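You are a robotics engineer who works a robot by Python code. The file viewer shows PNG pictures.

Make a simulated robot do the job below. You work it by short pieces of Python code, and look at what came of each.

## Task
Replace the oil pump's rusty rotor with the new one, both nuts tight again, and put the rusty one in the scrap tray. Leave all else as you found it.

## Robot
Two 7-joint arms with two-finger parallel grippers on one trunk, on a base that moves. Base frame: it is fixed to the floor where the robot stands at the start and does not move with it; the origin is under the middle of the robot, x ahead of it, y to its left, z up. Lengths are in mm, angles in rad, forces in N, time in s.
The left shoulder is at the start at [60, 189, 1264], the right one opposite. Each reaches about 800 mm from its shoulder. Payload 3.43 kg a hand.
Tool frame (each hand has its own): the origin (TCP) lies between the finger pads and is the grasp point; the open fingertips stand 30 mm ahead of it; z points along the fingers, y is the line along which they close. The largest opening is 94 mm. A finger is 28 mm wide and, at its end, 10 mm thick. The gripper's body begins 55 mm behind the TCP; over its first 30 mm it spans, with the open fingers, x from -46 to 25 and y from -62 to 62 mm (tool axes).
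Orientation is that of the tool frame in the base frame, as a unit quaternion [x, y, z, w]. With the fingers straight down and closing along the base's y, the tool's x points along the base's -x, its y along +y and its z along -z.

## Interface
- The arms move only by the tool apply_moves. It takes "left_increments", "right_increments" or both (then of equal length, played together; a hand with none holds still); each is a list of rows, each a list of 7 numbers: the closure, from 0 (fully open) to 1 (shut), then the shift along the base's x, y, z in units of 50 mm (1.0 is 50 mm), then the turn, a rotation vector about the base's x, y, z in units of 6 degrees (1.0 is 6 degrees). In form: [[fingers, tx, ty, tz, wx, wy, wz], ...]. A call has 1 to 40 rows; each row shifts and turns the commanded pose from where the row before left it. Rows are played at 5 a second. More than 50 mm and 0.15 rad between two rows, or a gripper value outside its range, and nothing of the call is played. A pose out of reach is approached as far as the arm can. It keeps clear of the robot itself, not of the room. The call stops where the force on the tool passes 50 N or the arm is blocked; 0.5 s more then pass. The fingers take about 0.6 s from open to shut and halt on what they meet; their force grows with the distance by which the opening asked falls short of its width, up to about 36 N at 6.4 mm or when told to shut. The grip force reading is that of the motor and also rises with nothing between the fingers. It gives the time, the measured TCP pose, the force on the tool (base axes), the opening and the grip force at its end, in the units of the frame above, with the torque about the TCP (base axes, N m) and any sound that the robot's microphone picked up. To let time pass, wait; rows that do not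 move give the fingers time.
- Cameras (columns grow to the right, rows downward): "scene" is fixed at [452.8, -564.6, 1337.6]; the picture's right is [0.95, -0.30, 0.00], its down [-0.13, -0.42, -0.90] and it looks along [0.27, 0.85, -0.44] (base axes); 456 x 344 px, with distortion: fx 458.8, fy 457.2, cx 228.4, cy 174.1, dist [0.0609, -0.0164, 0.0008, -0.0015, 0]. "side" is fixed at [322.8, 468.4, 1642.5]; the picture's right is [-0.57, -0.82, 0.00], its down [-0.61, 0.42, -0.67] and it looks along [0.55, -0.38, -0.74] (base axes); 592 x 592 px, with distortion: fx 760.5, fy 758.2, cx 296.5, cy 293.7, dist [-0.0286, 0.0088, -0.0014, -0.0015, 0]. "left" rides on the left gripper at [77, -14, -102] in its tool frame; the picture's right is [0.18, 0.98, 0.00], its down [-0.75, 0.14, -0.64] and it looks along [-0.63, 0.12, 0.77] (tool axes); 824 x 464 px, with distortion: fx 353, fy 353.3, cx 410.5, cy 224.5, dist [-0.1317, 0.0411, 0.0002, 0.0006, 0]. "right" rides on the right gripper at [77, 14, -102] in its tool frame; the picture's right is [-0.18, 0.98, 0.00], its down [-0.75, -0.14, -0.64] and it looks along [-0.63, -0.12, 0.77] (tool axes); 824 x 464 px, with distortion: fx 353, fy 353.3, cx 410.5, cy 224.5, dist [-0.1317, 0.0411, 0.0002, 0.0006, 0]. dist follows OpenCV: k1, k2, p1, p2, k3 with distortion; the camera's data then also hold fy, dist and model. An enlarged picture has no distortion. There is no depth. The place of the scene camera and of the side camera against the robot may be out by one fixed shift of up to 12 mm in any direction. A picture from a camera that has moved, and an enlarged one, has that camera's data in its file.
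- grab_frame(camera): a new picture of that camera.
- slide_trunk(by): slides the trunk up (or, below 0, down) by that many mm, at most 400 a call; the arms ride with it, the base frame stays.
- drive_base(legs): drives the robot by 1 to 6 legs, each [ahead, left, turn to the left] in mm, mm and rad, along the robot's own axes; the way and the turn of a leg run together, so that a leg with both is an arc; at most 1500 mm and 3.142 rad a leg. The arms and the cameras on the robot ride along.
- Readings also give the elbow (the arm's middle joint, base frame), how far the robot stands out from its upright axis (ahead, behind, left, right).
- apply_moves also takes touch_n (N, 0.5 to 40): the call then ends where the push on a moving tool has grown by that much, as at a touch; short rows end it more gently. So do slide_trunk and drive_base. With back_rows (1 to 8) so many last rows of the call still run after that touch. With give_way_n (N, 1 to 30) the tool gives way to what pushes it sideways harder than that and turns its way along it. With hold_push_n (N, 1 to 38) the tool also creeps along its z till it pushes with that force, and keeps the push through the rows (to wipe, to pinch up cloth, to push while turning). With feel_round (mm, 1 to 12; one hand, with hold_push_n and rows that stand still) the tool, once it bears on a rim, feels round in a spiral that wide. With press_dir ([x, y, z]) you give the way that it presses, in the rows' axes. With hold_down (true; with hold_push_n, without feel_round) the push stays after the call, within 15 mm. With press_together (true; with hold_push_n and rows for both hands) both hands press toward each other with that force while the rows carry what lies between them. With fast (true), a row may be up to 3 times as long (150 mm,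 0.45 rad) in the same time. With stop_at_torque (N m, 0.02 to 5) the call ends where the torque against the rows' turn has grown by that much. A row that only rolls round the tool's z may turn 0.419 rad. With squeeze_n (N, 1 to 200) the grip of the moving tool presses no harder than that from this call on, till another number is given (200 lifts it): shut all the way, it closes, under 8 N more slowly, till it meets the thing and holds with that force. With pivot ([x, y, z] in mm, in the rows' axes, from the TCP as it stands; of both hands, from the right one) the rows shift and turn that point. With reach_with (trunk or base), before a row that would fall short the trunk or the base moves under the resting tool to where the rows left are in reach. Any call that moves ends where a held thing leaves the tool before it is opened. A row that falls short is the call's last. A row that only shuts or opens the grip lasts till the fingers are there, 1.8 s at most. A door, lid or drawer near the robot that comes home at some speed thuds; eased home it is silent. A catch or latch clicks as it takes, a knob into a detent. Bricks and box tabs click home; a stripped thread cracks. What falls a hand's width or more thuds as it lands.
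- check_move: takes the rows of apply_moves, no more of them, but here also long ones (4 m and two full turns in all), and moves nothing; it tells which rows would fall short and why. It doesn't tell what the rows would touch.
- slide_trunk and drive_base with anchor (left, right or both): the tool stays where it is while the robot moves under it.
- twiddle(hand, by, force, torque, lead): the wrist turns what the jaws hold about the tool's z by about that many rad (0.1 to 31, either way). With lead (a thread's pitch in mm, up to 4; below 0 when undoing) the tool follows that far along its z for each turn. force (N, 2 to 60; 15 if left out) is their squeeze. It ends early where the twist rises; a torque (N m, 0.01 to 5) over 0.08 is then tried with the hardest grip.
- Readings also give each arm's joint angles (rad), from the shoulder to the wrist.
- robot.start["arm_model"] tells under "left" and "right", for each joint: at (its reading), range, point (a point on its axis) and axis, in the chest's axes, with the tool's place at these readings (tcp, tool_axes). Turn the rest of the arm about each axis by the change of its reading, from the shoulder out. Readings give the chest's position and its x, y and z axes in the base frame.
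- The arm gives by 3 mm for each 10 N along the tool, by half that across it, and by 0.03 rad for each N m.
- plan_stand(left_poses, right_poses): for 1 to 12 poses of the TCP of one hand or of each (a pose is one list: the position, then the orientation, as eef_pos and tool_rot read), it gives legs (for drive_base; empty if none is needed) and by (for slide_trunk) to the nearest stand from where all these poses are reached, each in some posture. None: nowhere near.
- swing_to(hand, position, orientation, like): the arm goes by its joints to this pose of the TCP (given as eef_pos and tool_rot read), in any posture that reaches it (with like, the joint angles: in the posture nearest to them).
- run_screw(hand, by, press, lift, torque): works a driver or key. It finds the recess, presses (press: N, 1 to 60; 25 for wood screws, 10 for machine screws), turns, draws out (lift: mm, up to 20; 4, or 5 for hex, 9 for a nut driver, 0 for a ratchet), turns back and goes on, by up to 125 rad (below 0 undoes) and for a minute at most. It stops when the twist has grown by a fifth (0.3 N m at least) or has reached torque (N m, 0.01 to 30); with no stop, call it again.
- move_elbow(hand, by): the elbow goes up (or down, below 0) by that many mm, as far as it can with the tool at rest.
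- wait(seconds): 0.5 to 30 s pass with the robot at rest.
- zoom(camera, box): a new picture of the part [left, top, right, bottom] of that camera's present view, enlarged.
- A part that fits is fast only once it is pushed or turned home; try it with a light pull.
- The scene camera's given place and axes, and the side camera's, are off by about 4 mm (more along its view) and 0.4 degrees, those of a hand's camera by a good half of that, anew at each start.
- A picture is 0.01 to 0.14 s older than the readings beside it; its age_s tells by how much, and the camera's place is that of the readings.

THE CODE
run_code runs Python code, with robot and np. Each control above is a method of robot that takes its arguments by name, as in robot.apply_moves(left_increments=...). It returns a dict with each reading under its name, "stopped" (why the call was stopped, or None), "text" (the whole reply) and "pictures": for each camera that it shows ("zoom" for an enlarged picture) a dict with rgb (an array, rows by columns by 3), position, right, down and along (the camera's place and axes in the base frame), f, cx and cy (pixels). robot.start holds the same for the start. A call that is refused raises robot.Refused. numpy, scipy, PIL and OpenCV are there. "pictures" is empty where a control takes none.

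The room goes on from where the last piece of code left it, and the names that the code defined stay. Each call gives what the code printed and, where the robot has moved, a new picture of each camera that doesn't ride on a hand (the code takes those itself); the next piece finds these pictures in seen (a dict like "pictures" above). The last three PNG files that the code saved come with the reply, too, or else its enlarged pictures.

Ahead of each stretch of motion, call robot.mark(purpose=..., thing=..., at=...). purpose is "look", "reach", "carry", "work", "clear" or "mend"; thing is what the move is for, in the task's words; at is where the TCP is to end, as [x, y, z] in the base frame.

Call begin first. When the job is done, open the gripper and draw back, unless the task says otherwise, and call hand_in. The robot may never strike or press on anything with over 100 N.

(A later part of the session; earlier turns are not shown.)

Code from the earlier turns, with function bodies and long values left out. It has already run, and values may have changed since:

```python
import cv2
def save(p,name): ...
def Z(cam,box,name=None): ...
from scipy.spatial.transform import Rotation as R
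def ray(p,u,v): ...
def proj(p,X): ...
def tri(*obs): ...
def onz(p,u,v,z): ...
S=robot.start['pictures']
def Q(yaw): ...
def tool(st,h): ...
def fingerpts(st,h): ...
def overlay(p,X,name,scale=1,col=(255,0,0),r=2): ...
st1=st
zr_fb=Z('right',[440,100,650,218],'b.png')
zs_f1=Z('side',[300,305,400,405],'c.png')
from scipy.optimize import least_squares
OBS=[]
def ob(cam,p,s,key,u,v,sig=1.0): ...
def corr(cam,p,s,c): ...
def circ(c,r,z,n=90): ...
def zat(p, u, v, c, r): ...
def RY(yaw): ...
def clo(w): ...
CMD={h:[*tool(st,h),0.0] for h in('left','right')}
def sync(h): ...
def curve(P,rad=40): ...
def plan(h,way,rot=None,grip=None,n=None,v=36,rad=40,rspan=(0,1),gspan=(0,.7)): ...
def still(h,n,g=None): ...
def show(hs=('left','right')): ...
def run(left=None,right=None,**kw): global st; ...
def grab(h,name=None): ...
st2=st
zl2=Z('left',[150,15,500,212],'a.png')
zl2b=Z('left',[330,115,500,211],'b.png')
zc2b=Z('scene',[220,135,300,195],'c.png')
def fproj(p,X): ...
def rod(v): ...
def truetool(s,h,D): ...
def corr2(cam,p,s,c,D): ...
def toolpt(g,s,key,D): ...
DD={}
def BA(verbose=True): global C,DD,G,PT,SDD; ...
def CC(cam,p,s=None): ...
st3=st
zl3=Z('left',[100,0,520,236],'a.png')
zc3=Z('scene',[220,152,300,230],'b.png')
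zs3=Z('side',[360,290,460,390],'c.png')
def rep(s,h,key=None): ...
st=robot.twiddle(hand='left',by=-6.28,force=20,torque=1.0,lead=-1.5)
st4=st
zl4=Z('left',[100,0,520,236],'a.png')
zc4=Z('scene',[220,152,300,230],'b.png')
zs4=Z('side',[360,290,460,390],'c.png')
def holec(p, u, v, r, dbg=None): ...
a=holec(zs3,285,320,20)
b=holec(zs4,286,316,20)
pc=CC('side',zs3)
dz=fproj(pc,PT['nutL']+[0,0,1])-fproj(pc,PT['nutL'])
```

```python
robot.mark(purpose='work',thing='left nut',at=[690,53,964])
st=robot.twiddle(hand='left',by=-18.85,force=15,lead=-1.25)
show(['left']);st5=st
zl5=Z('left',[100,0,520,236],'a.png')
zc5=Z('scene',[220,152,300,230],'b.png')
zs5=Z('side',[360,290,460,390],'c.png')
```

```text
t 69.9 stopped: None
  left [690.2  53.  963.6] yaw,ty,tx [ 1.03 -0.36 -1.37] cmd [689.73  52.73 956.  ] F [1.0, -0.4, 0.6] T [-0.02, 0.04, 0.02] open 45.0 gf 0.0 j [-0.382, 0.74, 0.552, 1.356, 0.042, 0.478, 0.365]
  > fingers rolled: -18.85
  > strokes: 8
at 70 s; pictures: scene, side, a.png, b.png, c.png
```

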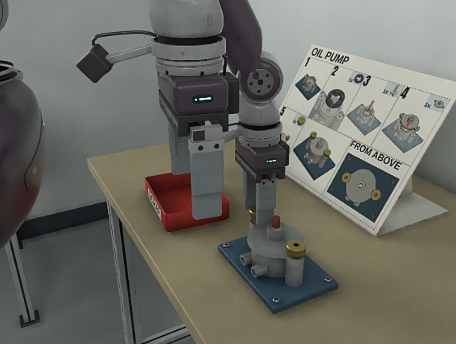

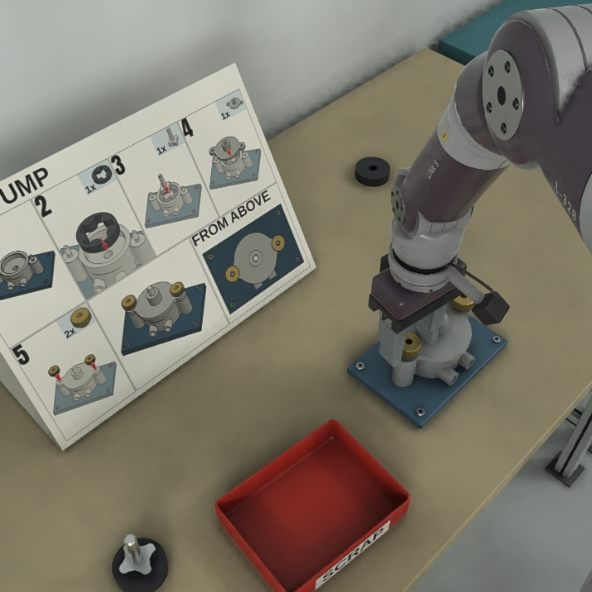

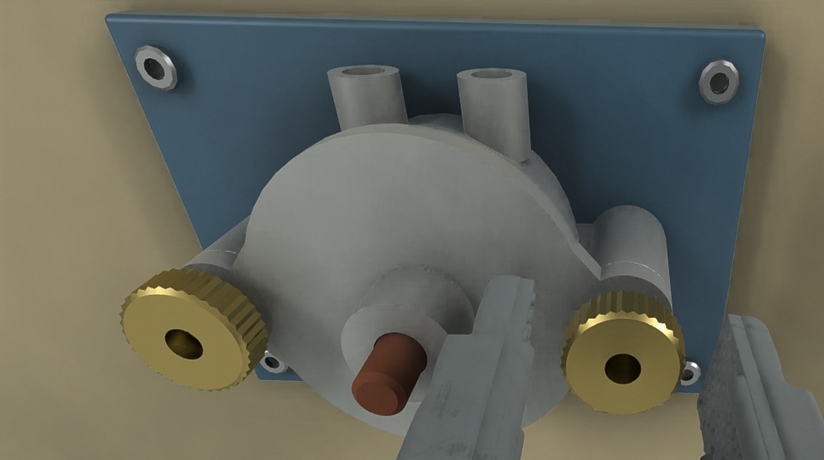

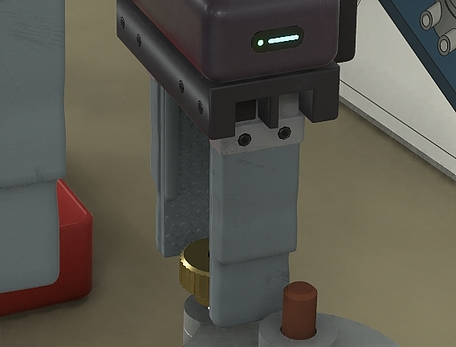

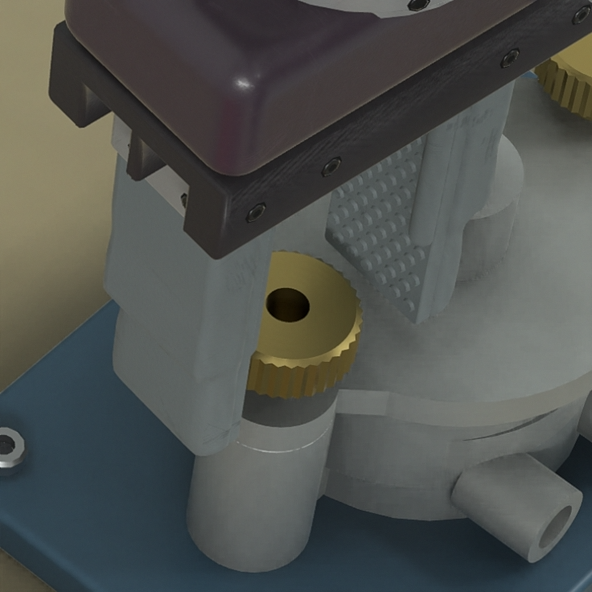

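```python
def rect(pc,rgb,X,ex,ey,half,res=.1):
    n=int(round(half/res));a=np.arange(-n,n+1)*res
    W=np.asarray(X)+a[None,:,None]*np.asarray(ex)+a[:,None,None]*np.asarray(ey);uv=fproj(pc,W).astype(np.float32)
    return cv2.remap(rgb,uv[...,0],uv[...,1],cv2.INTER_CUBIC)
def frame(key,s):
    if isinstance(key,str): return PT[key],np.array([0,-1.,0]),np.array([-1.,0,0])
    P,M=truetool(s,key[0],DD);X=toolpt(G,s,key,DD)
    return (X,M[:,0]*key[3],M[:,2]) if key[1]=='fs' else (X,-M[:,1],M[:,2])
def gray(im): return cv2.GaussianBlur(np.log(im.astype(np.float32).mean(2)+20),(0,0),1.5)
TPL={}
def addt(kind,cam,p,s,key,half): TPL.setdefault(kind,[]).append(gray(rect(CC(cam,p,s),p['rgb'],*frame(key,s),half)))
for k in('scrA','scrB'): addt(k,'left',zl2,st2,k,5.2)
addt('scrD','left',zl2b,st2,'scrD',5.2);addt('scrC','right',zr_fb,st1,'scrC',5.2)
addt('bside','side',zs3,st3,('left','b1',1,1),3.2);addt('bscene','scene',zc2b,st2,('left','b2',1,-1),3.2)
addt('fside','side',zs_f1,st1,('left','fs',1,1),3.2);addt('fscene','scene',zc2b,st2,('left','fs',1,-1),3.2)
SZ={'scene':(456,344),'side':(592,592),'left':(824,464),'right':(824,464)}
def zoomat(cam,X,mag=6,name=None):
    pc=CC(cam,S[cam],st)
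    if (np.asarray(X)-pc['position'])@pc['along']<20: return None
    u,v=fproj(pc,X);W,H=SZ[cam]
    if not(0<u<W and 0<v<H): return None
    w,hh=W/mag,H/mag;l=float(np.clip(u-w/2,0,W-w));t=float(np.clip(v-hh/2,0,H-hh))
    return Z(cam,[int(l),int(t),int(l+w),int(t+hh)],name)
def locate(h,extra=(),verbose=True,thr=.72):
    s=st;k0=(s['t'],h);DD.pop(k0,None);found=list(extra);log=[]
    feats=[(h,k,k) for k in('scrA','scrB','scrC','scrD')]
    for cam in('side','scene'):
        feats+=[(cam,(h,b,1,sy),'b'+cam) for b in('b1','b2') for sy in(1,-1)]+[(cam,(h,'fs',sx,sy),'f'+cam) for sx in(1,-1) for sy in(1,-1)]
    for cam,key,kind in feats:
        X,ex,ey=frame(key,s)
        if not isinstance(key,str):
            M=truetool(s,h,DD)[1];nrm=M[:,1]*key[3] if key[1]=='fs' else M[:,0];d=S[cam]['position']-X
            if nrm@d/np.linalg.norm(d)<.2 or (key[1]=='fs' and s[h+'_opening']<38): continue
        p=zoomat(cam,X)
        if p is None: continue
        pc=CC(cam,p,s);T=TPL[kind][0];I=gray(rect(pc,p['rgb'],X,ex,ey,T.shape[0]//2*.1+4.5))
        m=cv2.matchTemplate(I,T,cv2.TM_CCOEFF_NORMED);j,i=np.unravel_index(m.argmax(),m.shape);c=m.shape[0]//2
        if m.max()>thr and 0<i<2*c and 0<j<2*c:
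            u,v=fproj(pc,X+ex*(i-c)*.1+ey*(j-c)*.1);found.append((cam,{k:x for k,x in p.items() if k!='rgb'},s,key,u,v,2. if cam==h else 1.2));log.append((cam,key if isinstance(key,str) else key[1:],round(float(m.max()),2)))
    def res(d):
        D={k0:d};r=[d/np.array([.9,.9,.9,.12,.12,.12])]
        for cam,p,s_,k,u,v,sg in found: r.append((fproj(corr2(cam,p,s,C,D),PT[k] if isinstance(k,str) else toolpt(G,s,k,D))-[u,v])/sg)
        return np.concatenate(r)
    sol=least_squares(res,np.zeros(6),loss='soft_l1');DD[k0]=sol.x;sd=np.sqrt(np.diag(np.linalg.inv(sol.jac.T@sol.jac)))
    if verbose: print('locate',log,'maxres',np.abs(sol.fun).max().round(1),'sd',sd[:3])
    LOC[k0]=found
    return rep(s,h)
LOC={}
P,M=locate('left')
b=holec(zs5,288,305,20);print('rise',(b-a)@dz/(dz@dz))
save(zs5,'a.png')
```

```text
locate [('left', 'scrA', 0.99), ('left', 'scrB', 0.99), ('left', 'scrD', 0.81), ('side', ('b1', 1, 1), 0.95), ('side', ('b2', 1, 1), 0.95), ('side', ('b2', 1, -1), 0.94), ('scene', ('b1', 1, 1), 0.96), ('scene', ('b1', 1, -1), 0.96), ('scene', ('b2', 1, 1), 0.97), ('scene', ('b2', 1, -1), 0.96), ('scene', ('fs', 1, -1), 0.99), ('scene', ('fs', -1, -1), 0.97)] maxres 0.5 sd [0.08 0.09 0.11]
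true left [689.9   53.18 964.07] [ 1.04 -0.35 -1.32] D [-0.3   0.18  0.47  0.05  0.    0.01] 
rise 5.0322665224241465
at 70 s; pictures: a.png
```

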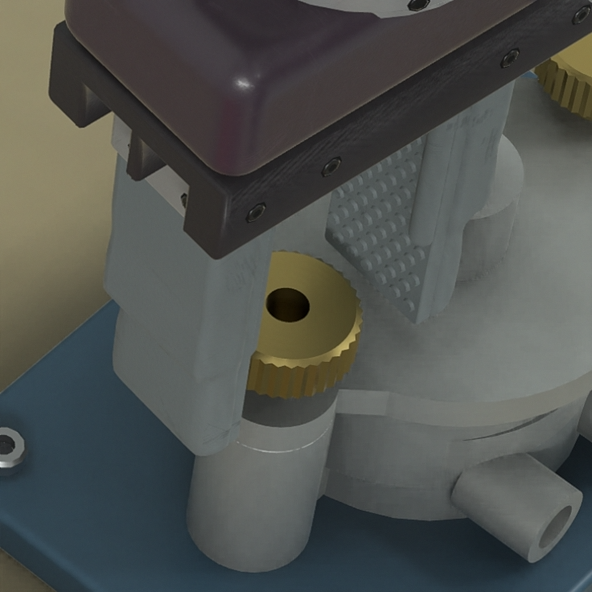

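```python
def settrue(h,P,M): CMD[h][0]=P.copy();CMD[h][1]=R.from_matrix(M);CMD[h][2]=CMD[h][2]
nL,nR=PT['nutL'].copy(),PT['nutR'].copy()
settrue('left',P,M);CMD['left'][2]=clo(45)
robot.mark(purpose='work',thing='left nut',at=[690,53,966])
run(left=plan('left',[[nL[0],nL[1],960.3]],RY(0),clo(38),n=2))
P,M=locate('left')
st=robot.twiddle(hand='left',by=-28,force=15,lead=-1.25)
show(['left']);st6=st
P,M=locate('left')
zl6=Z('left',[100,0,520,236],'a.png')
zc6=Z('scene',[220,175,300,235],'b.png')
zs6=Z('side',[360,290,460,390],'c.png')
```

```text
t 70.5 stopped: None
  left [688.2  54.1 959.8] yaw,ty,tx [ 0.23 -0.   -0.23] cmd [689.86  52.97 960.3 ] F [1.9, 0.3, -0.2] T [-0.01, -0.04, -0.02] open 38.1 gf 0.1 j [-0.387, 0.757, 0.546, 1.346, 0.005, 0.489, 0.389]
  > left joints allow a turn about the tool's z of: [3.316, -2.618]
locate [('left', 'scrA', 0.99), ('left', 'scrB', 0.99), ('side', ('b1', 1, 1), 0.97), ('side', ('b1', 1, -1), 0.8), ('side', ('b2', 1, 1), 0.92), ('side', ('b2', 1, -1), 0.95), ('scene', ('b1', 1, 1), 0.96), ('scene', ('b1', 1, -1), 0.96), ('scene', ('b2', 1, 1), 0.97), ('scene', ('b2', 1, -1), 0.96), ('scene', ('fs', 1, -1), 0.92), ('scene', ('fs', -1, -1), 0.87)] maxres 1.2 sd [0.09 0.09 0.12]
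true left [689.07  54.27 959.64] [ 0.37  0.03 -0.27] D [ 0.87  0.17 -0.16 -0.04  0.03  0.14] 
t 76.5 stopped: it has come off its thread and is still held
  left [691.4  53.6 966.4] yaw,ty,tx [129.84   0.15  -0.31] cmd [689.86  52.97 960.3 ] F [0.1, 0.1, -1.0] T [-0.02, 0.01, 0.03] open 28.8 gf 13.5 j [-0.389, 0.747, 0.541, 1.347, 0.007, 0.506, 2.651]
  > fingers rolled: -2.269
  > strokes: 2
  > stopped: it has come off its thread and is still held
locate [('left', 'scrD', 0.81)] maxres 0.6 sd [0.28 0.44 0.84]
true left [690.84  53.35 966.35] [129.84   0.16  -0.32] D [-0.56 -0.25 -0.05 -0.01  0.01  0.  ]
at 77 s; pictures: scene, side, a.png, b.png, c.png
```

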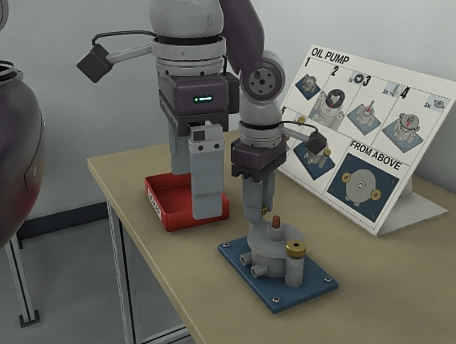

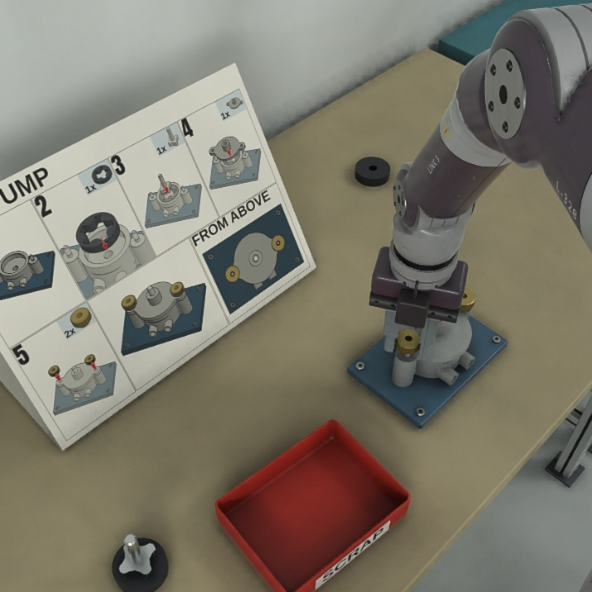

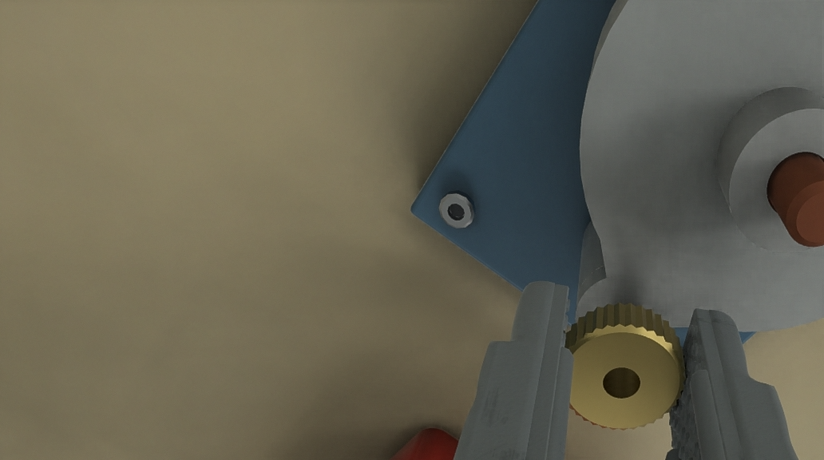

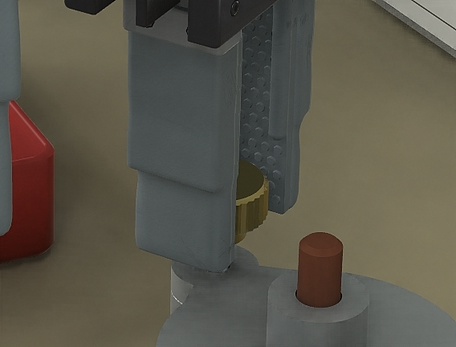

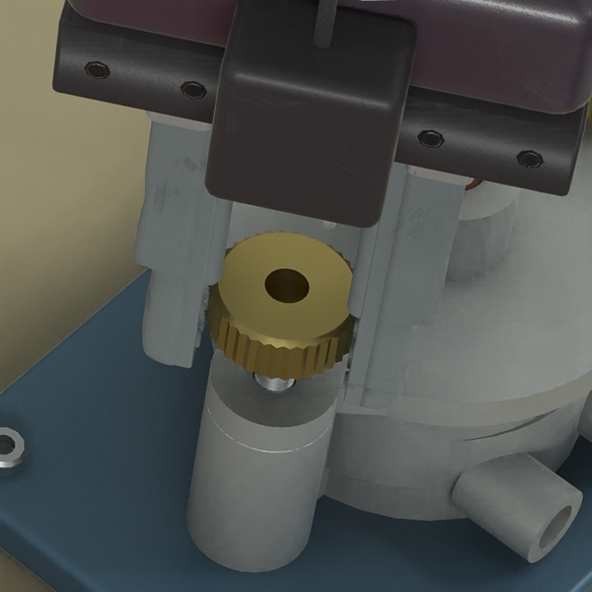

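```python
b=holec(zs6,287,285,20);print('rise',(b-a)@dz/(dz@dz))
settrue('left',P,M);CMD['left'][2]=1.0
robot.mark(purpose='carry',thing='left nut',at=[770,170,894])
rows=plan('left',[[P[0],P[1],992],[770,170,975],[770,170,899]],RY(0),1.0,n=28,rad=35,rspan=(.08,.98))
print(robot.check_move(left_increments=rows)['text'])
run(left=rows,squeeze_n=15)
run(left=[[1,0,0,-1.2/50,0,0,0]]*8,touch_n=2.5)
grab('left','a.png');zoomat('scene',[770,170,880],5,'b.png');zoomat('side',[770,170,880],6,'c.png');
```

```text
rise 10.986701314870306
every row is in reach
t 82.6 stopped: None
  left [771.2 168.7 899. ] yaw,ty,tx [ 0.23  0.23 -0.12] cmd [770. 170. 899.] F [-0.2, 0.0, -1.4] T [0.03, 0.01, 0.0] open 28.8 gf 13.6 j [-0.098, 1.098, 0.428, 1.023, 0.005, 0.597, 0.099]
  > left joints allow a turn about the tool's z of: [2.967, -2.793]
t 84.5 stopped: stopped in row 7 (left hand): the force on the tool changed by as much as was asked; the commanded pose now lies on the row's line, as far along as the tool got
  left [770.1 171.  893. ] yaw,ty,tx [ 0.34  0.23 -0.23] cmd [770.1 171.  893. ] F [0.6, 1.0, 0.6] T [0.0, 0.0, -0.02] open 28.8 gf 13.4 j [-0.096, 1.114, 0.426, 1.012, 0.005, 0.593, 0.098]
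  > left joints allow a turn about the tool's z of: [2.967, -2.793]
  > stopped in row 7 (left hand): the force on the tool changed by as much as was asked; the commanded pose now lies on the row's line, as far along as the tool got
at 85 s; pictures: scene, side, a.png, b.png, c.png
```

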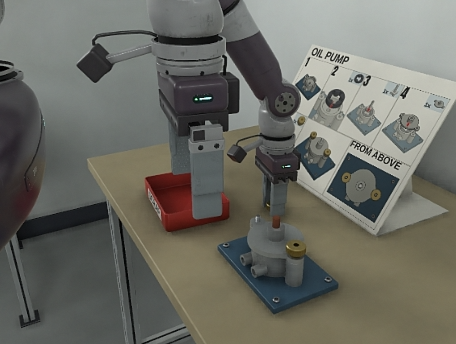

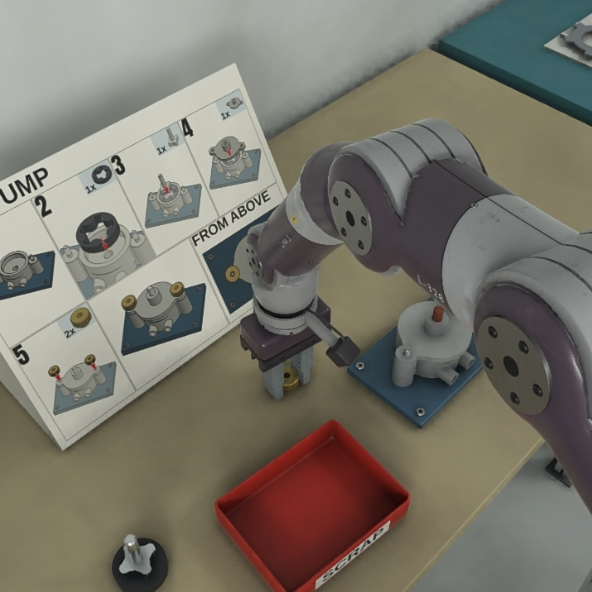

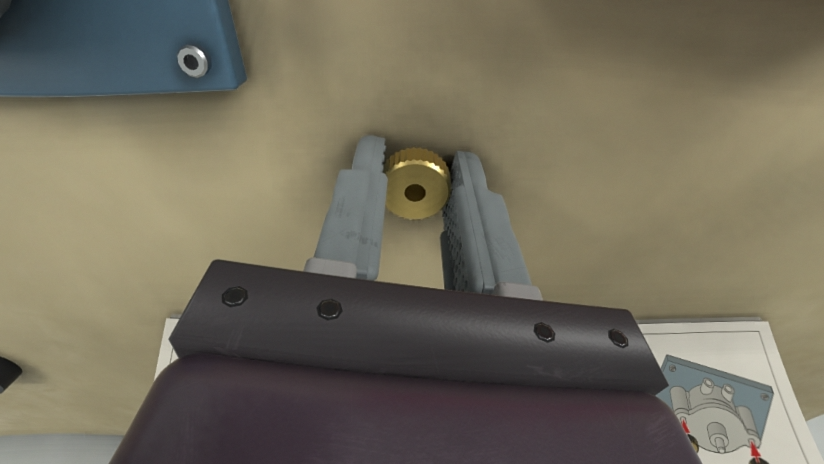

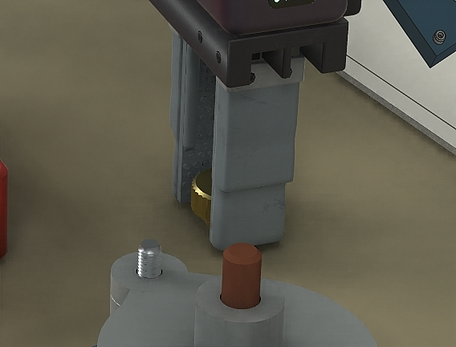

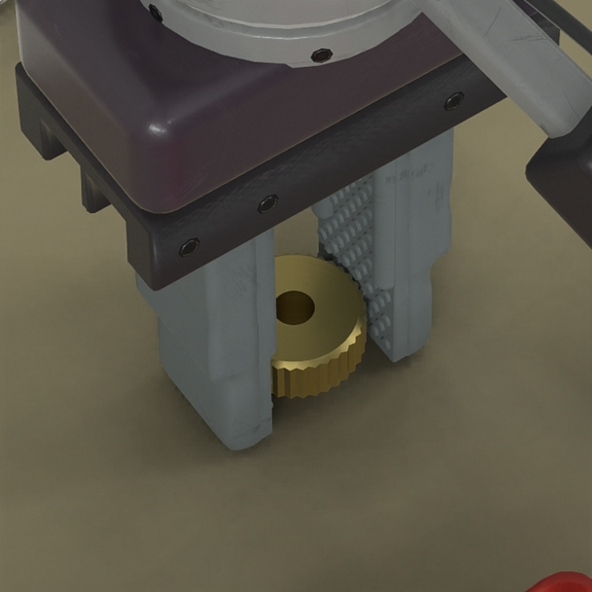

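```python
P,M=locate('left');settrue('left',P,M);placeL=P.copy()
robot.mark(purpose='clear',thing='left nut',at=[750,200,1010])
r0=still('left',2,clo(44));CMD['left'][2]=clo(44)
run(left=r0+plan('left',[[P[0],P[1],950],[750,200,1010]],RY(0)))
robot.mark(purpose='reach',thing='right nut',at=[nR[0],nR[1],955])
sync('right')
rows=plan('right',[[nR[0],nR[1],1020],[nR[0],nR[1],978]],RY(0),clo(44))
print(robot.check_move(right_increments=rows)['text'])
run(right=rows)
st7=st
P,M=locate('right')
zr7=Z('right',[330,0,750,236],'a.png');zc7=zoomat('scene',nR+[0,0,25],5,'b.png');zs7=zoomat('side',nR+[0,0,40],6,'c.png')
```

```text
locate [('left', 'scrD', 0.78), ('side', ('b1', 1, 1), 0.81), ('side', ('b2', 1, 1), 0.8), ('side', ('b2', 1, -1), 0.76), ('scene', ('b1', 1, 1), 0.94), ('scene', ('b1', 1, -1), 0.95), ('scene', ('b2', 1, 1), 0.94), ('scene', ('b2', 1, -1), 0.95)] maxres 1.1 sd [0.14 0.12 0.18]
true left [770.14 170.91 891.97] [ 0.3   0.25 -0.12] D [ 0.04 -0.09 -1.03  0.11  0.02 -0.05] 
t 87.5 stopped: None
  left [ 751.3  198.7 1009. ] yaw,ty,tx [-0.23 -0.23 -0.34] cmd [ 750.  200. 1010.] F [-0.6, -0.1, 0.4] T [0.03, 0.0, 0.01] open 44.5 gf 0.1 j [-0.038, 0.724, 0.469, 1.292, 0.009, 0.653, 0.028]
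  > left joints allow a turn about the tool's z of: [2.967, -2.967]
every row is in reach
t 90.6 stopped: None
  right [708.9 -55.5 976.8] yaw,ty,tx [-0.23 -0.23  0.11] cmd [709.56 -53.43 978.  ] F [0.1, 0.5, -0.2] T [0.0, 0.01, 0.01] open 43.9 gf 0.1 j [-0.241, 0.744, 0.464, 1.431, 0.002, 0.496, 0.241]
  > right joints allow a turn about the tool's z of: [2.618, -3.142]
locate [('right', 'scrB', 0.95), ('right', 'scrD', 0.89), ('side', ('b1', 1, 1), 0.87), ('scene', ('b1', 1, -1), 0.93), ('scene', ('b2', 1, -1), 0.93), ('scene', ('fs', 1, -1), 0.93), ('scene', ('fs', -1, -1), 0.88)] maxres 1.6 sd [0.11 0.13 0.15]
true right [710.15 -56.98 976.14] [-0.11 -0.19  0.1 ] D [ 1.25 -1.48 -0.66 -0.01  0.03  0.12]
at 91 s; pictures: scene, side, a.png, b.png, c.png
```

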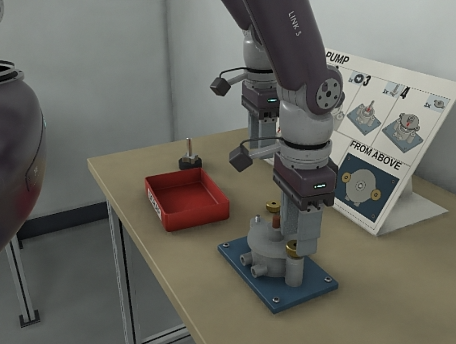

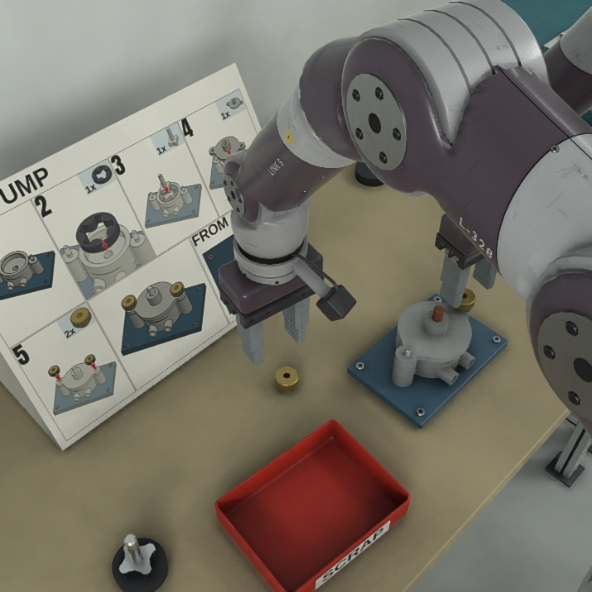

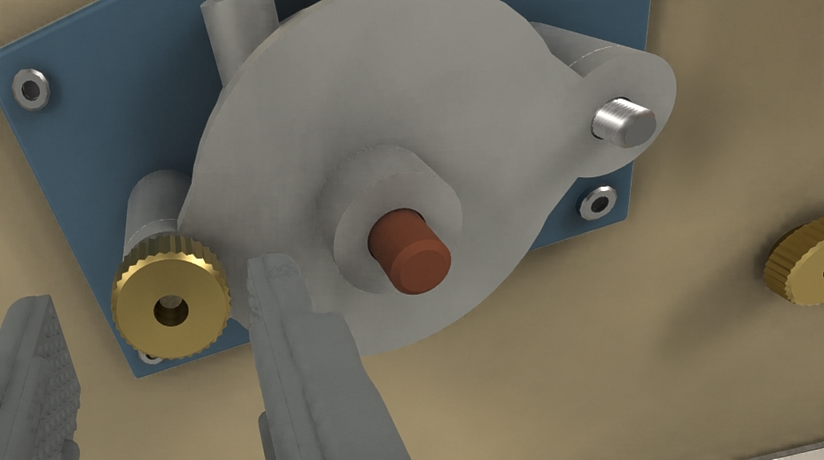

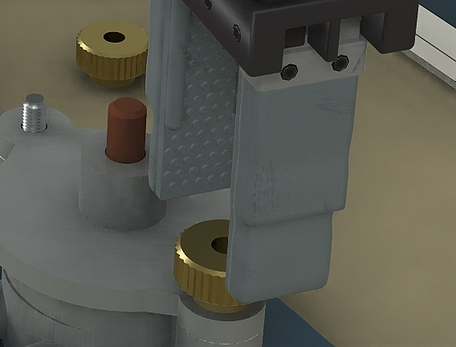

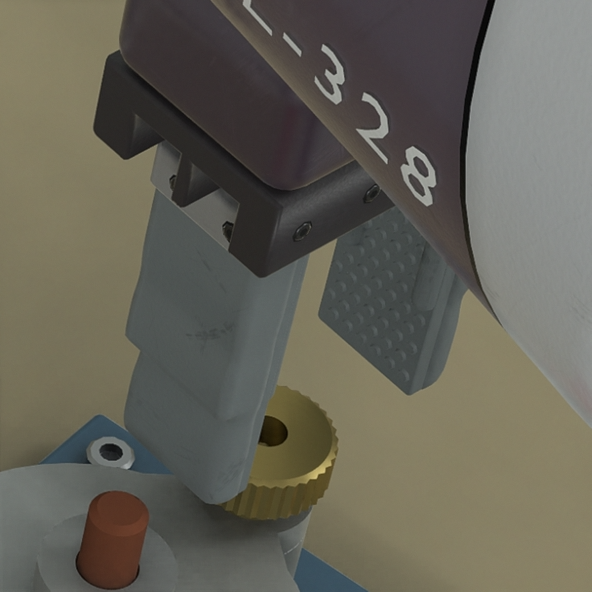

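```python
OBS+=LOC[(st7['t'],'right')]
ob('right',zr7,st7,'nutR',*holec(zr7,171,311,16));ob('right',zr7,st7,'shaft',422,270,2)
for k,sx,sy,u,v in(('tip',1,-1,410,396),('tip',-1,-1,318,315)): ob('side',zs7,st7,('right',k,sx,sy),u,v,2)
ob('scene',zc7,st7,('right','tip',1,1),162,201,2)
BA();P,M=rep(st7,'right','nutR');settrue('right',P,M)
nL,nR=PT['nutL'].copy(),PT['nutR'].copy()
run(right=plan('right',[[nR[0],nR[1],966],[nR[0],nR[1],954.8]],RY(0),n=4))
P,M=locate('right');print(nR-P)
Z('right',[330,0,750,236],'a.png');zoomat('scene',nR+[0,0,15],5,'b.png');
```

```text
cost 35.31029369736265 222
{'scene': array([-1.55, -0.1 , -2.8 , -0.07,  0.04,  0.31]), 'side': array([-0.62,  1.12, -0.79, -0.18,  0.02, -0.14]), 'left': array([-1.09, -2.26, -3.89,  0.02, -0.28, -0.14]), 'right': array([-0.68,  1.38,  3.13, -0.1 , -0.01,  0.05]), 'shift': array([-8.92,  2.97, -0.01])}
[  7.51  16.5  -48.56  13.79   0.97  30.    24.39  39.33  21.61 -64.01]
boss [699.42  -0.06 941.7 ]
cornA [624.79  77.43 869.97]
cornB [657.38 -98.63 869.75]
cornC [773.45 -76.72 870.89]
new [659.98 428.15 935.41]
nutL [689.58  53.16 939.79]
nutR [709.23 -53.13 939.7 ]
scrA [637.89  67.98 875.  ]
scrB [666.4  -85.52 875.01]
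scrC [760.79 -68.04 875.01]
scrD [732.65  85.59 875.01]
shaft [699.26   0.16 959.2 ]
(0.0, 'left') [-0.52  0.58 -0.36  0.02 -0.07 -0.07]
(2.4, 'left') [ 0.67 -0.15  0.63  0.12  0.06  0.07]
(2.4, 'right') [ 0.96 -0.32 -0.31  0.02  0.07  0.07]
(5.2, 'left') [-0.93  1.24  0.68 -0.12 -0.11  0.08]
(6.4, 'left') [-0.02 -0.42  0.95 -0.07  0.    0.07]
(23.3, 'left') [-0.57  0.07 -1.05  0.   -0.03 -0.04]
(90.6, 'right') [ 0.96 -1.19 -0.54 -0.02  0.03  0.12]
true right [709.86 -56.69 976.26] [-0.11 -0.2   0.09] D [ 0.96 -1.19 -0.54 -0.02  0.03  0.12] ('nutR', array([ -0.64,   3.56, -36.56]))
t 91.7 stopped: None
  right [708.5 -51.9 956.2] yaw,ty,tx [ 0.11  0.11 -0.  ] cmd [709.23 -53.13 954.8 ] F [-0.5, 0.3, 0.1] T [0.01, -0.01, 0.03] open 43.9 gf 0.1 j [-0.253, 0.801, 0.473, 1.396, 0.0, 0.469, 0.251]
  > right joints allow a turn about the tool's z of: [2.618, -3.142]
locate [('right', 'scrB', 0.96), ('right', 'scrD', 0.89), ('side', ('b1', 1, 1), 0.84), ('side', ('b2', 1, 1), 0.87), ('scene', ('b1', 1, 1), 0.93), ('scene', ('b1', 1, -1), 0.91), ('scene', ('b2', 1, 1), 0.94), ('scene', ('b2', 1, -1), 0.93), ('scene', ('fs', 1, -1), 0.92), ('scene', ('fs', -1, -1), 0.88)] maxres 0.7 sd [0.09 0.1  0.12]
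true right [708.39 -51.65 956.79] [0.13 0.07 0.03] D [-0.11  0.25  0.59  0.03 -0.05  0.02] 
[  0.84  -1.48 -17.09]
at 92 s; pictures: scene, side, a.png, b.png
```

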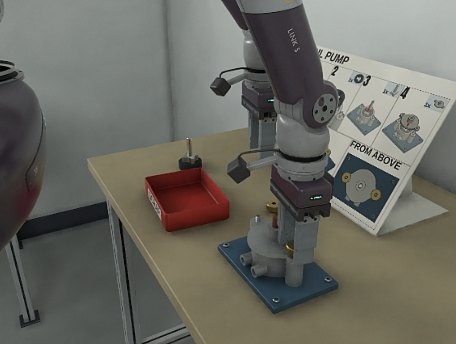

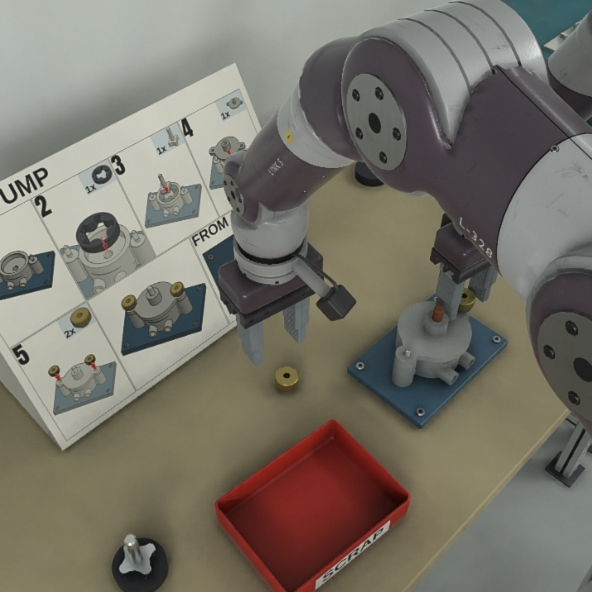

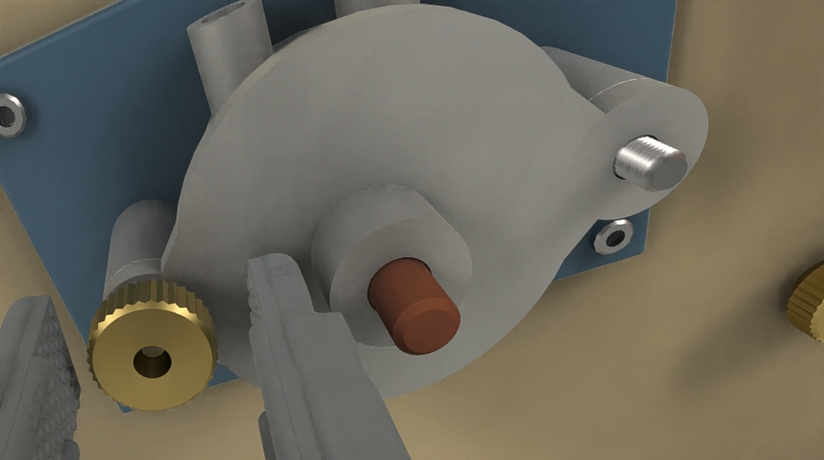

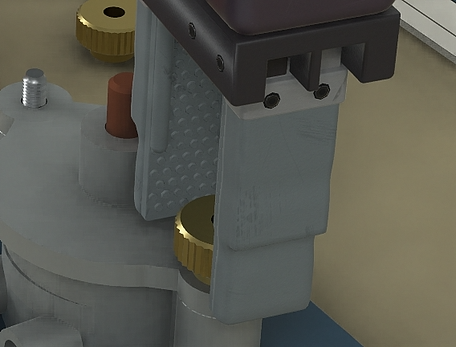

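```python
settrue('right',P,M)
robot.mark(purpose='work',thing='right nut',at=[nR[0],nR[1],966])
run(right=plan('right',[[nR[0]-.2,nR[1]+.3,955.2]],RY(0),clo(38),n=2))
P,M=locate('right',verbose=False)
st=robot.twiddle(hand='right',by=-31,force=15,torque=1.0,lead=-1.25)
show(['right']);st8=st
P,M=locate('right')
grab('right','a.png');zc8=zoomat('scene',nR+[0,0,15],5,'b.png');zs8=zoomat('side',nR+[0,0,15],6,'c.png')
```

```text
t 92.5 stopped: None
  right [708.9 -52.2 955.2] yaw,ty,tx [ 0.11  0.11 -0.  ] cmd [709.03 -52.83 955.2 ] F [0.5, 0.6, -0.1] T [0.03, 0.02, 0.01] open 37.9 gf 0.2 j [-0.25, 0.808, 0.471, 1.391, 0.0, 0.471, 0.246]
  > right joints allow a turn about the tool's z of: [2.618, -3.142]
true right [708.8  -52.4  954.51] [0.15 0.13 0.03] D [-0.1  -0.2  -0.69  0.03  0.01  0.04] 
t 153.6 stopped: it has come off its thread and is still held
  right [709.7 -54.8 962.5] yaw,ty,tx [160.3   -0.76   0.33] cmd [709.03 -52.83 955.2 ] F [-0.3, 0.1, -0.9] T [0.0, 0.01, 0.02] open 29.1 gf 12.8 j [-0.246, 0.737, 0.557, 1.358, 0.007, 0.475, -2.56]
  > fingers rolled: -27.925
  > strokes: 10
  > stopped: it has come off its thread and is still held
locate [('right', 'scrB', 0.8), ('right', 'scrD', 0.72)] maxres 0.9 sd [0.31 0.29 0.38]
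true right [709.16 -53.95 962.72] [160.35  -0.75   0.38] D [-0.54  0.85  0.22  0.04  0.01  0.05]
at 154 s; pictures: scene, side, a.png, b.png, c.png
```

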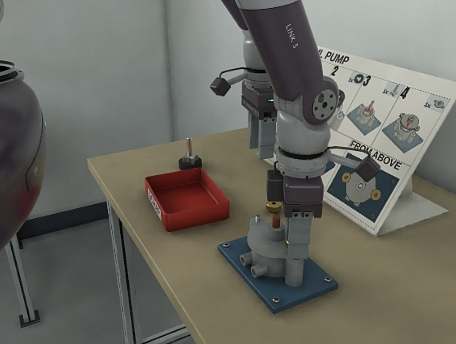

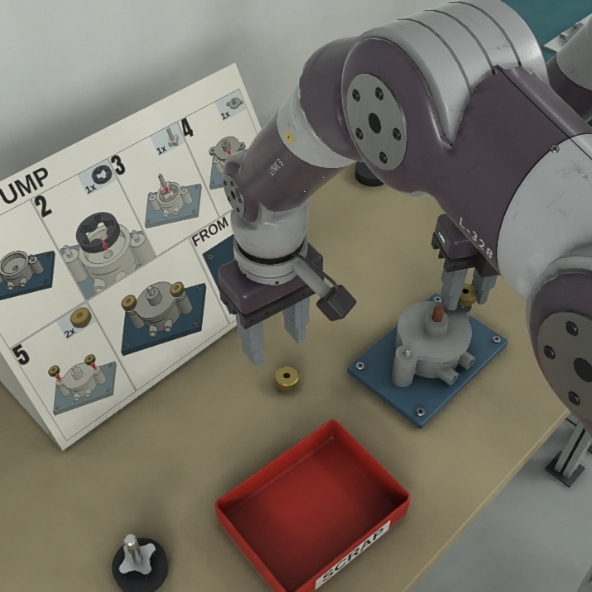

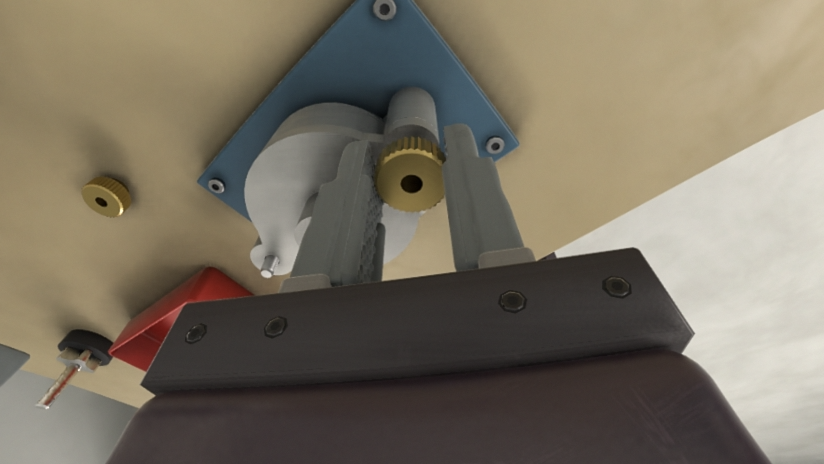

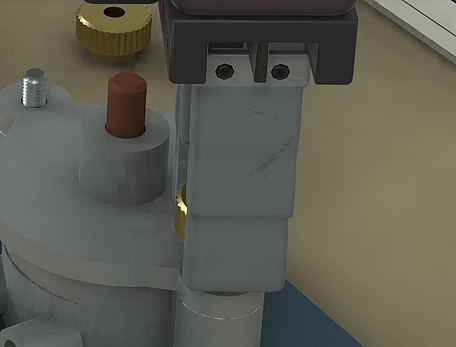

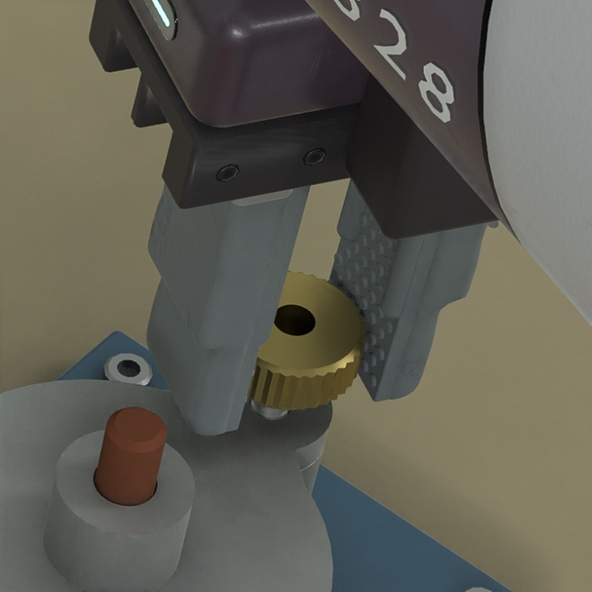

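```python
zr8=Z('right',[330,115,500,211],'a.png')
h1=holec(zr8,394,333,46);h2=holec(zs8,295,320,18)
X,e=tri((CC('right',zr8,st8),*h1),(CC('side',zs8),*h2));print(h1,h2,X,e,'in tool',M.T@(X-P))
zs_nl=zoomat('side',[770,171,878],6,'b.png');zc_nl=zoomat('scene',[770,171,878],6,'c.png')
u1=fproj(CC('side',zs_nl),[770,171,877]);u2=fproj(CC('scene',zc_nl),[770,171,877]);print(u1,u2)
```

```text
[395.46 332.52] [293.74 319.74] [708.96 -53.55 948.29] [0.04, 0.04] in tool [-0.48 -0.16 14.43]
[297.13 300.4 ] [231.45 179.06]
at 154 s; pictures: a.png, b.png, c.png
```

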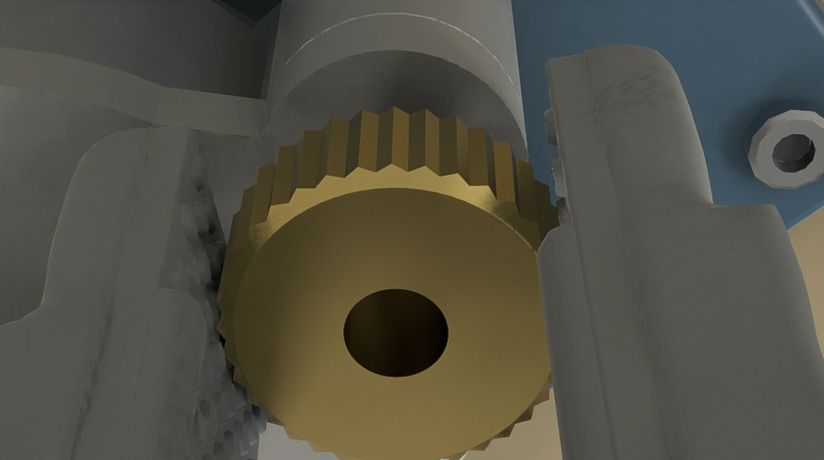

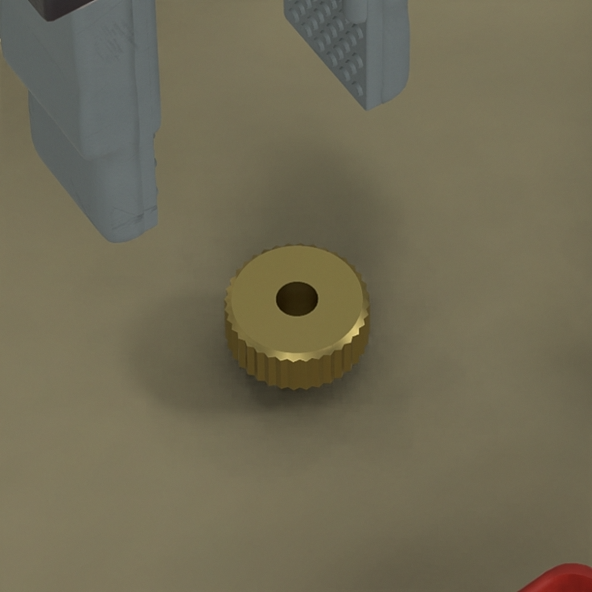

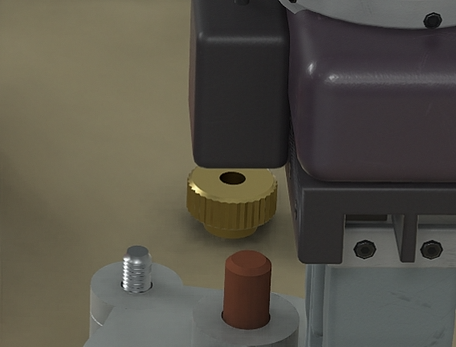

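```python
NL_tab,e=tri((CC('side',zs_nl),*holec(zs_nl,297,299,19)),(CC('scene',zc_nl),232.3,178));print(NL_tab,e)
settrue('right',P,M);CMD['right'][2]=1.0
robot.mark(purpose='carry',thing='right nut',at=[725,-160,892])
rows=plan('right',[[P[0],P[1],990],[725,-160,975],[725,-160,896]],RY(10),1.0,n=31,rad=35,rspan=(.07,.99))
print(robot.check_move(right_increments=rows)['text'])
run(right=rows,squeeze_n=15)
run(right=[[1,0,0,-1.2/50,0,0,0]]*8,touch_n=2.5)
P,M=locate('right')
grab('right','a.png');zoomat('scene',[725,-160,890],5,'b.png');
```

```text
[770.28 170.95 877.37] [0.04, 0.04]
every row is in reach
t 160.1 stopped: None
  right [ 725.9 -159.8  898. ] yaw,ty,tx [9.87 0.25 0.21] cmd [ 725. -160.  896.] F [-0.3, 0.0, -0.3] T [-0.02, -0.03, 0.0] open 29.1 gf 12.8 j [0.002, 0.937, 0.559, 1.215, 0.005, 0.435, -0.183]
  > right joints allow a turn about the tool's z of: [3.142, -2.793]
t 162.0 stopped: stopped in row 7 (right hand): the force on the tool changed by as much as was asked; the commanded pose now lies on the row's line, as far along as the tool got
  right [ 725.6 -161.1  892.1] yaw,ty,tx [9.98 0.25 0.21] cmd [ 725.6 -161.1  892.1] F [0.3, -0.1, -0.2] T [0.0, 0.01, 0.02] open 29.1 gf 12.8 j [0.003, 0.955, 0.557, 1.203, 0.005, 0.431, -0.185]
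  > right joints allow a turn about the tool's z of: [3.142, -2.793]
  > stopped in row 7 (right hand): the force on the tool changed by as much as was asked; the commanded pose now lies on the row's line, as far along as the tool got
locate [('right', 'scrC', 0.84), ('scene', ('b1', 1, 1), 0.83), ('scene', ('b1', 1, -1), 0.76), ('scene', ('b2', 1, 1), 0.81), ('scene', ('b2', 1, -1), 0.77)] maxres 0.5 sd [0.4  0.46 0.5 ]
true right [ 725.14 -160.86  891.98] [10.04  0.3   0.14] D [-0.46  0.24 -0.12 -0.07  0.05  0.05]
at 162 s; pictures: scene, side, a.png, b.png
```

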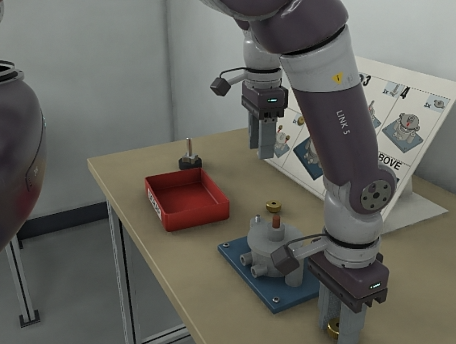

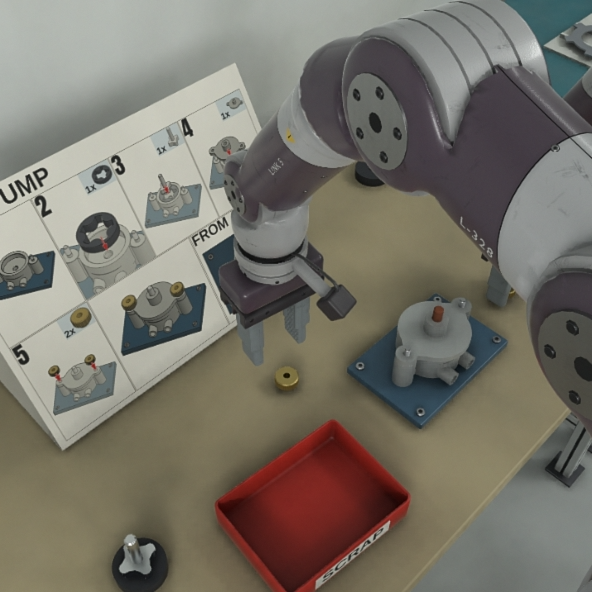

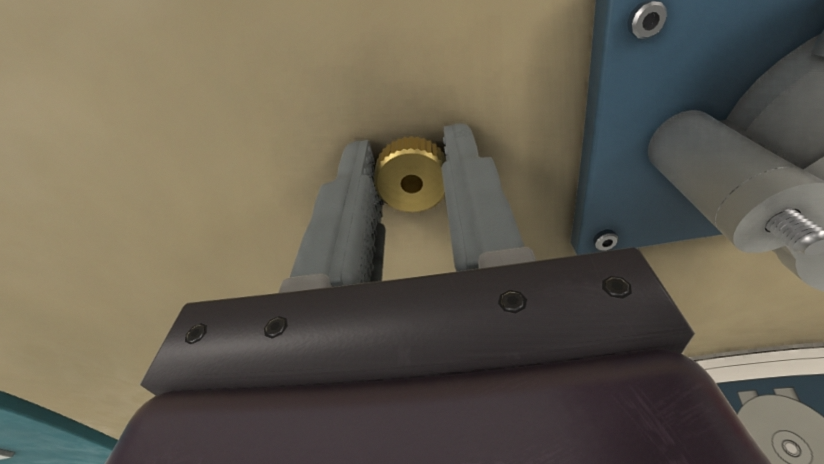

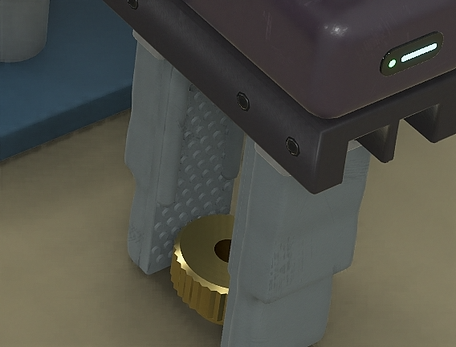

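```python
zs_bare=zoomat('side',[699,0,925],6);zc_bare=zoomat('scene',[699,0,935],5)
settrue('right',P,M);placeR=P.copy();bo=PT['boss'].copy()
robot.mark(purpose='clear',thing='right nut',at=list(P))
run(right=still('right',2,clo(44)))
robot.mark(purpose='reach',thing='pump cover',at=[bo[0],bo[1],955])
run(right=plan('right',[[P[0],P[1],985],[712,-80,1012],[bo[0],bo[1],1012],[bo[0],bo[1],976]],RY(10.5),rad=45))
P,M=locate('right');print(bo-P)
grab('right','a.png');zoomat('scene',bo+[0,0,15],5,'b.png');
```

```text
t 162.7 stopped: None
  right [ 725.7 -161.3  891.5] yaw,ty,tx [9.98 0.36 0.2 ] cmd [ 725.14 -160.86  891.98] F [0.0, 0.2, 0.4] T [0.01, -0.02, -0.02] open 44.2 gf 0.1 j [0.005, 0.955, 0.557, 1.203, 0.005, 0.431, -0.187]
  > right joints allow a turn about the tool's z of: [3.142, -2.793]
t 165.5 stopped: None
  right [701.1   1.4 975.9] yaw,ty,tx [10.55 -0.14 -0.22] cmd [699.42  -0.06 976.  ] F [0.0, 0.4, -0.9] T [-0.01, 0.0, -0.01] open 44.2 gf 0.0 j [-0.375, 0.735, 0.534, 1.328, -0.009, 0.541, 0.197]
  > right joints allow a turn about the tool's z of: [2.793, -3.142]
locate [('right', 'scrB', 0.98), ('right', 'scrD', 0.93), ('side', ('b1', 1, 1), 0.77), ('side', ('b2', 1, 1), 0.8), ('side', ('b2', 1, -1), 0.75), ('side', ('fs', 1, 1), 0.79), ('scene', ('b1', 1, 1), 0.92), ('scene', ('b1', 1, -1), 0.91), ('scene', ('b2', 1, 1), 0.93), ('scene', ('b2', 1, -1), 0.89), ('scene', ('fs', 1, -1), 0.86), ('scene', ('fs', -1, -1), 0.82)] maxres 1.3 sd [0.08 0.09 0.11]
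true right [699.92   1.26 976.09] [10.58 -0.09 -0.18] D [-1.18 -0.14  0.19  0.04  0.05  0.02] 
[ -0.5   -1.32 -34.39]
at 166 s; pictures: scene, side, a.png, b.png
```

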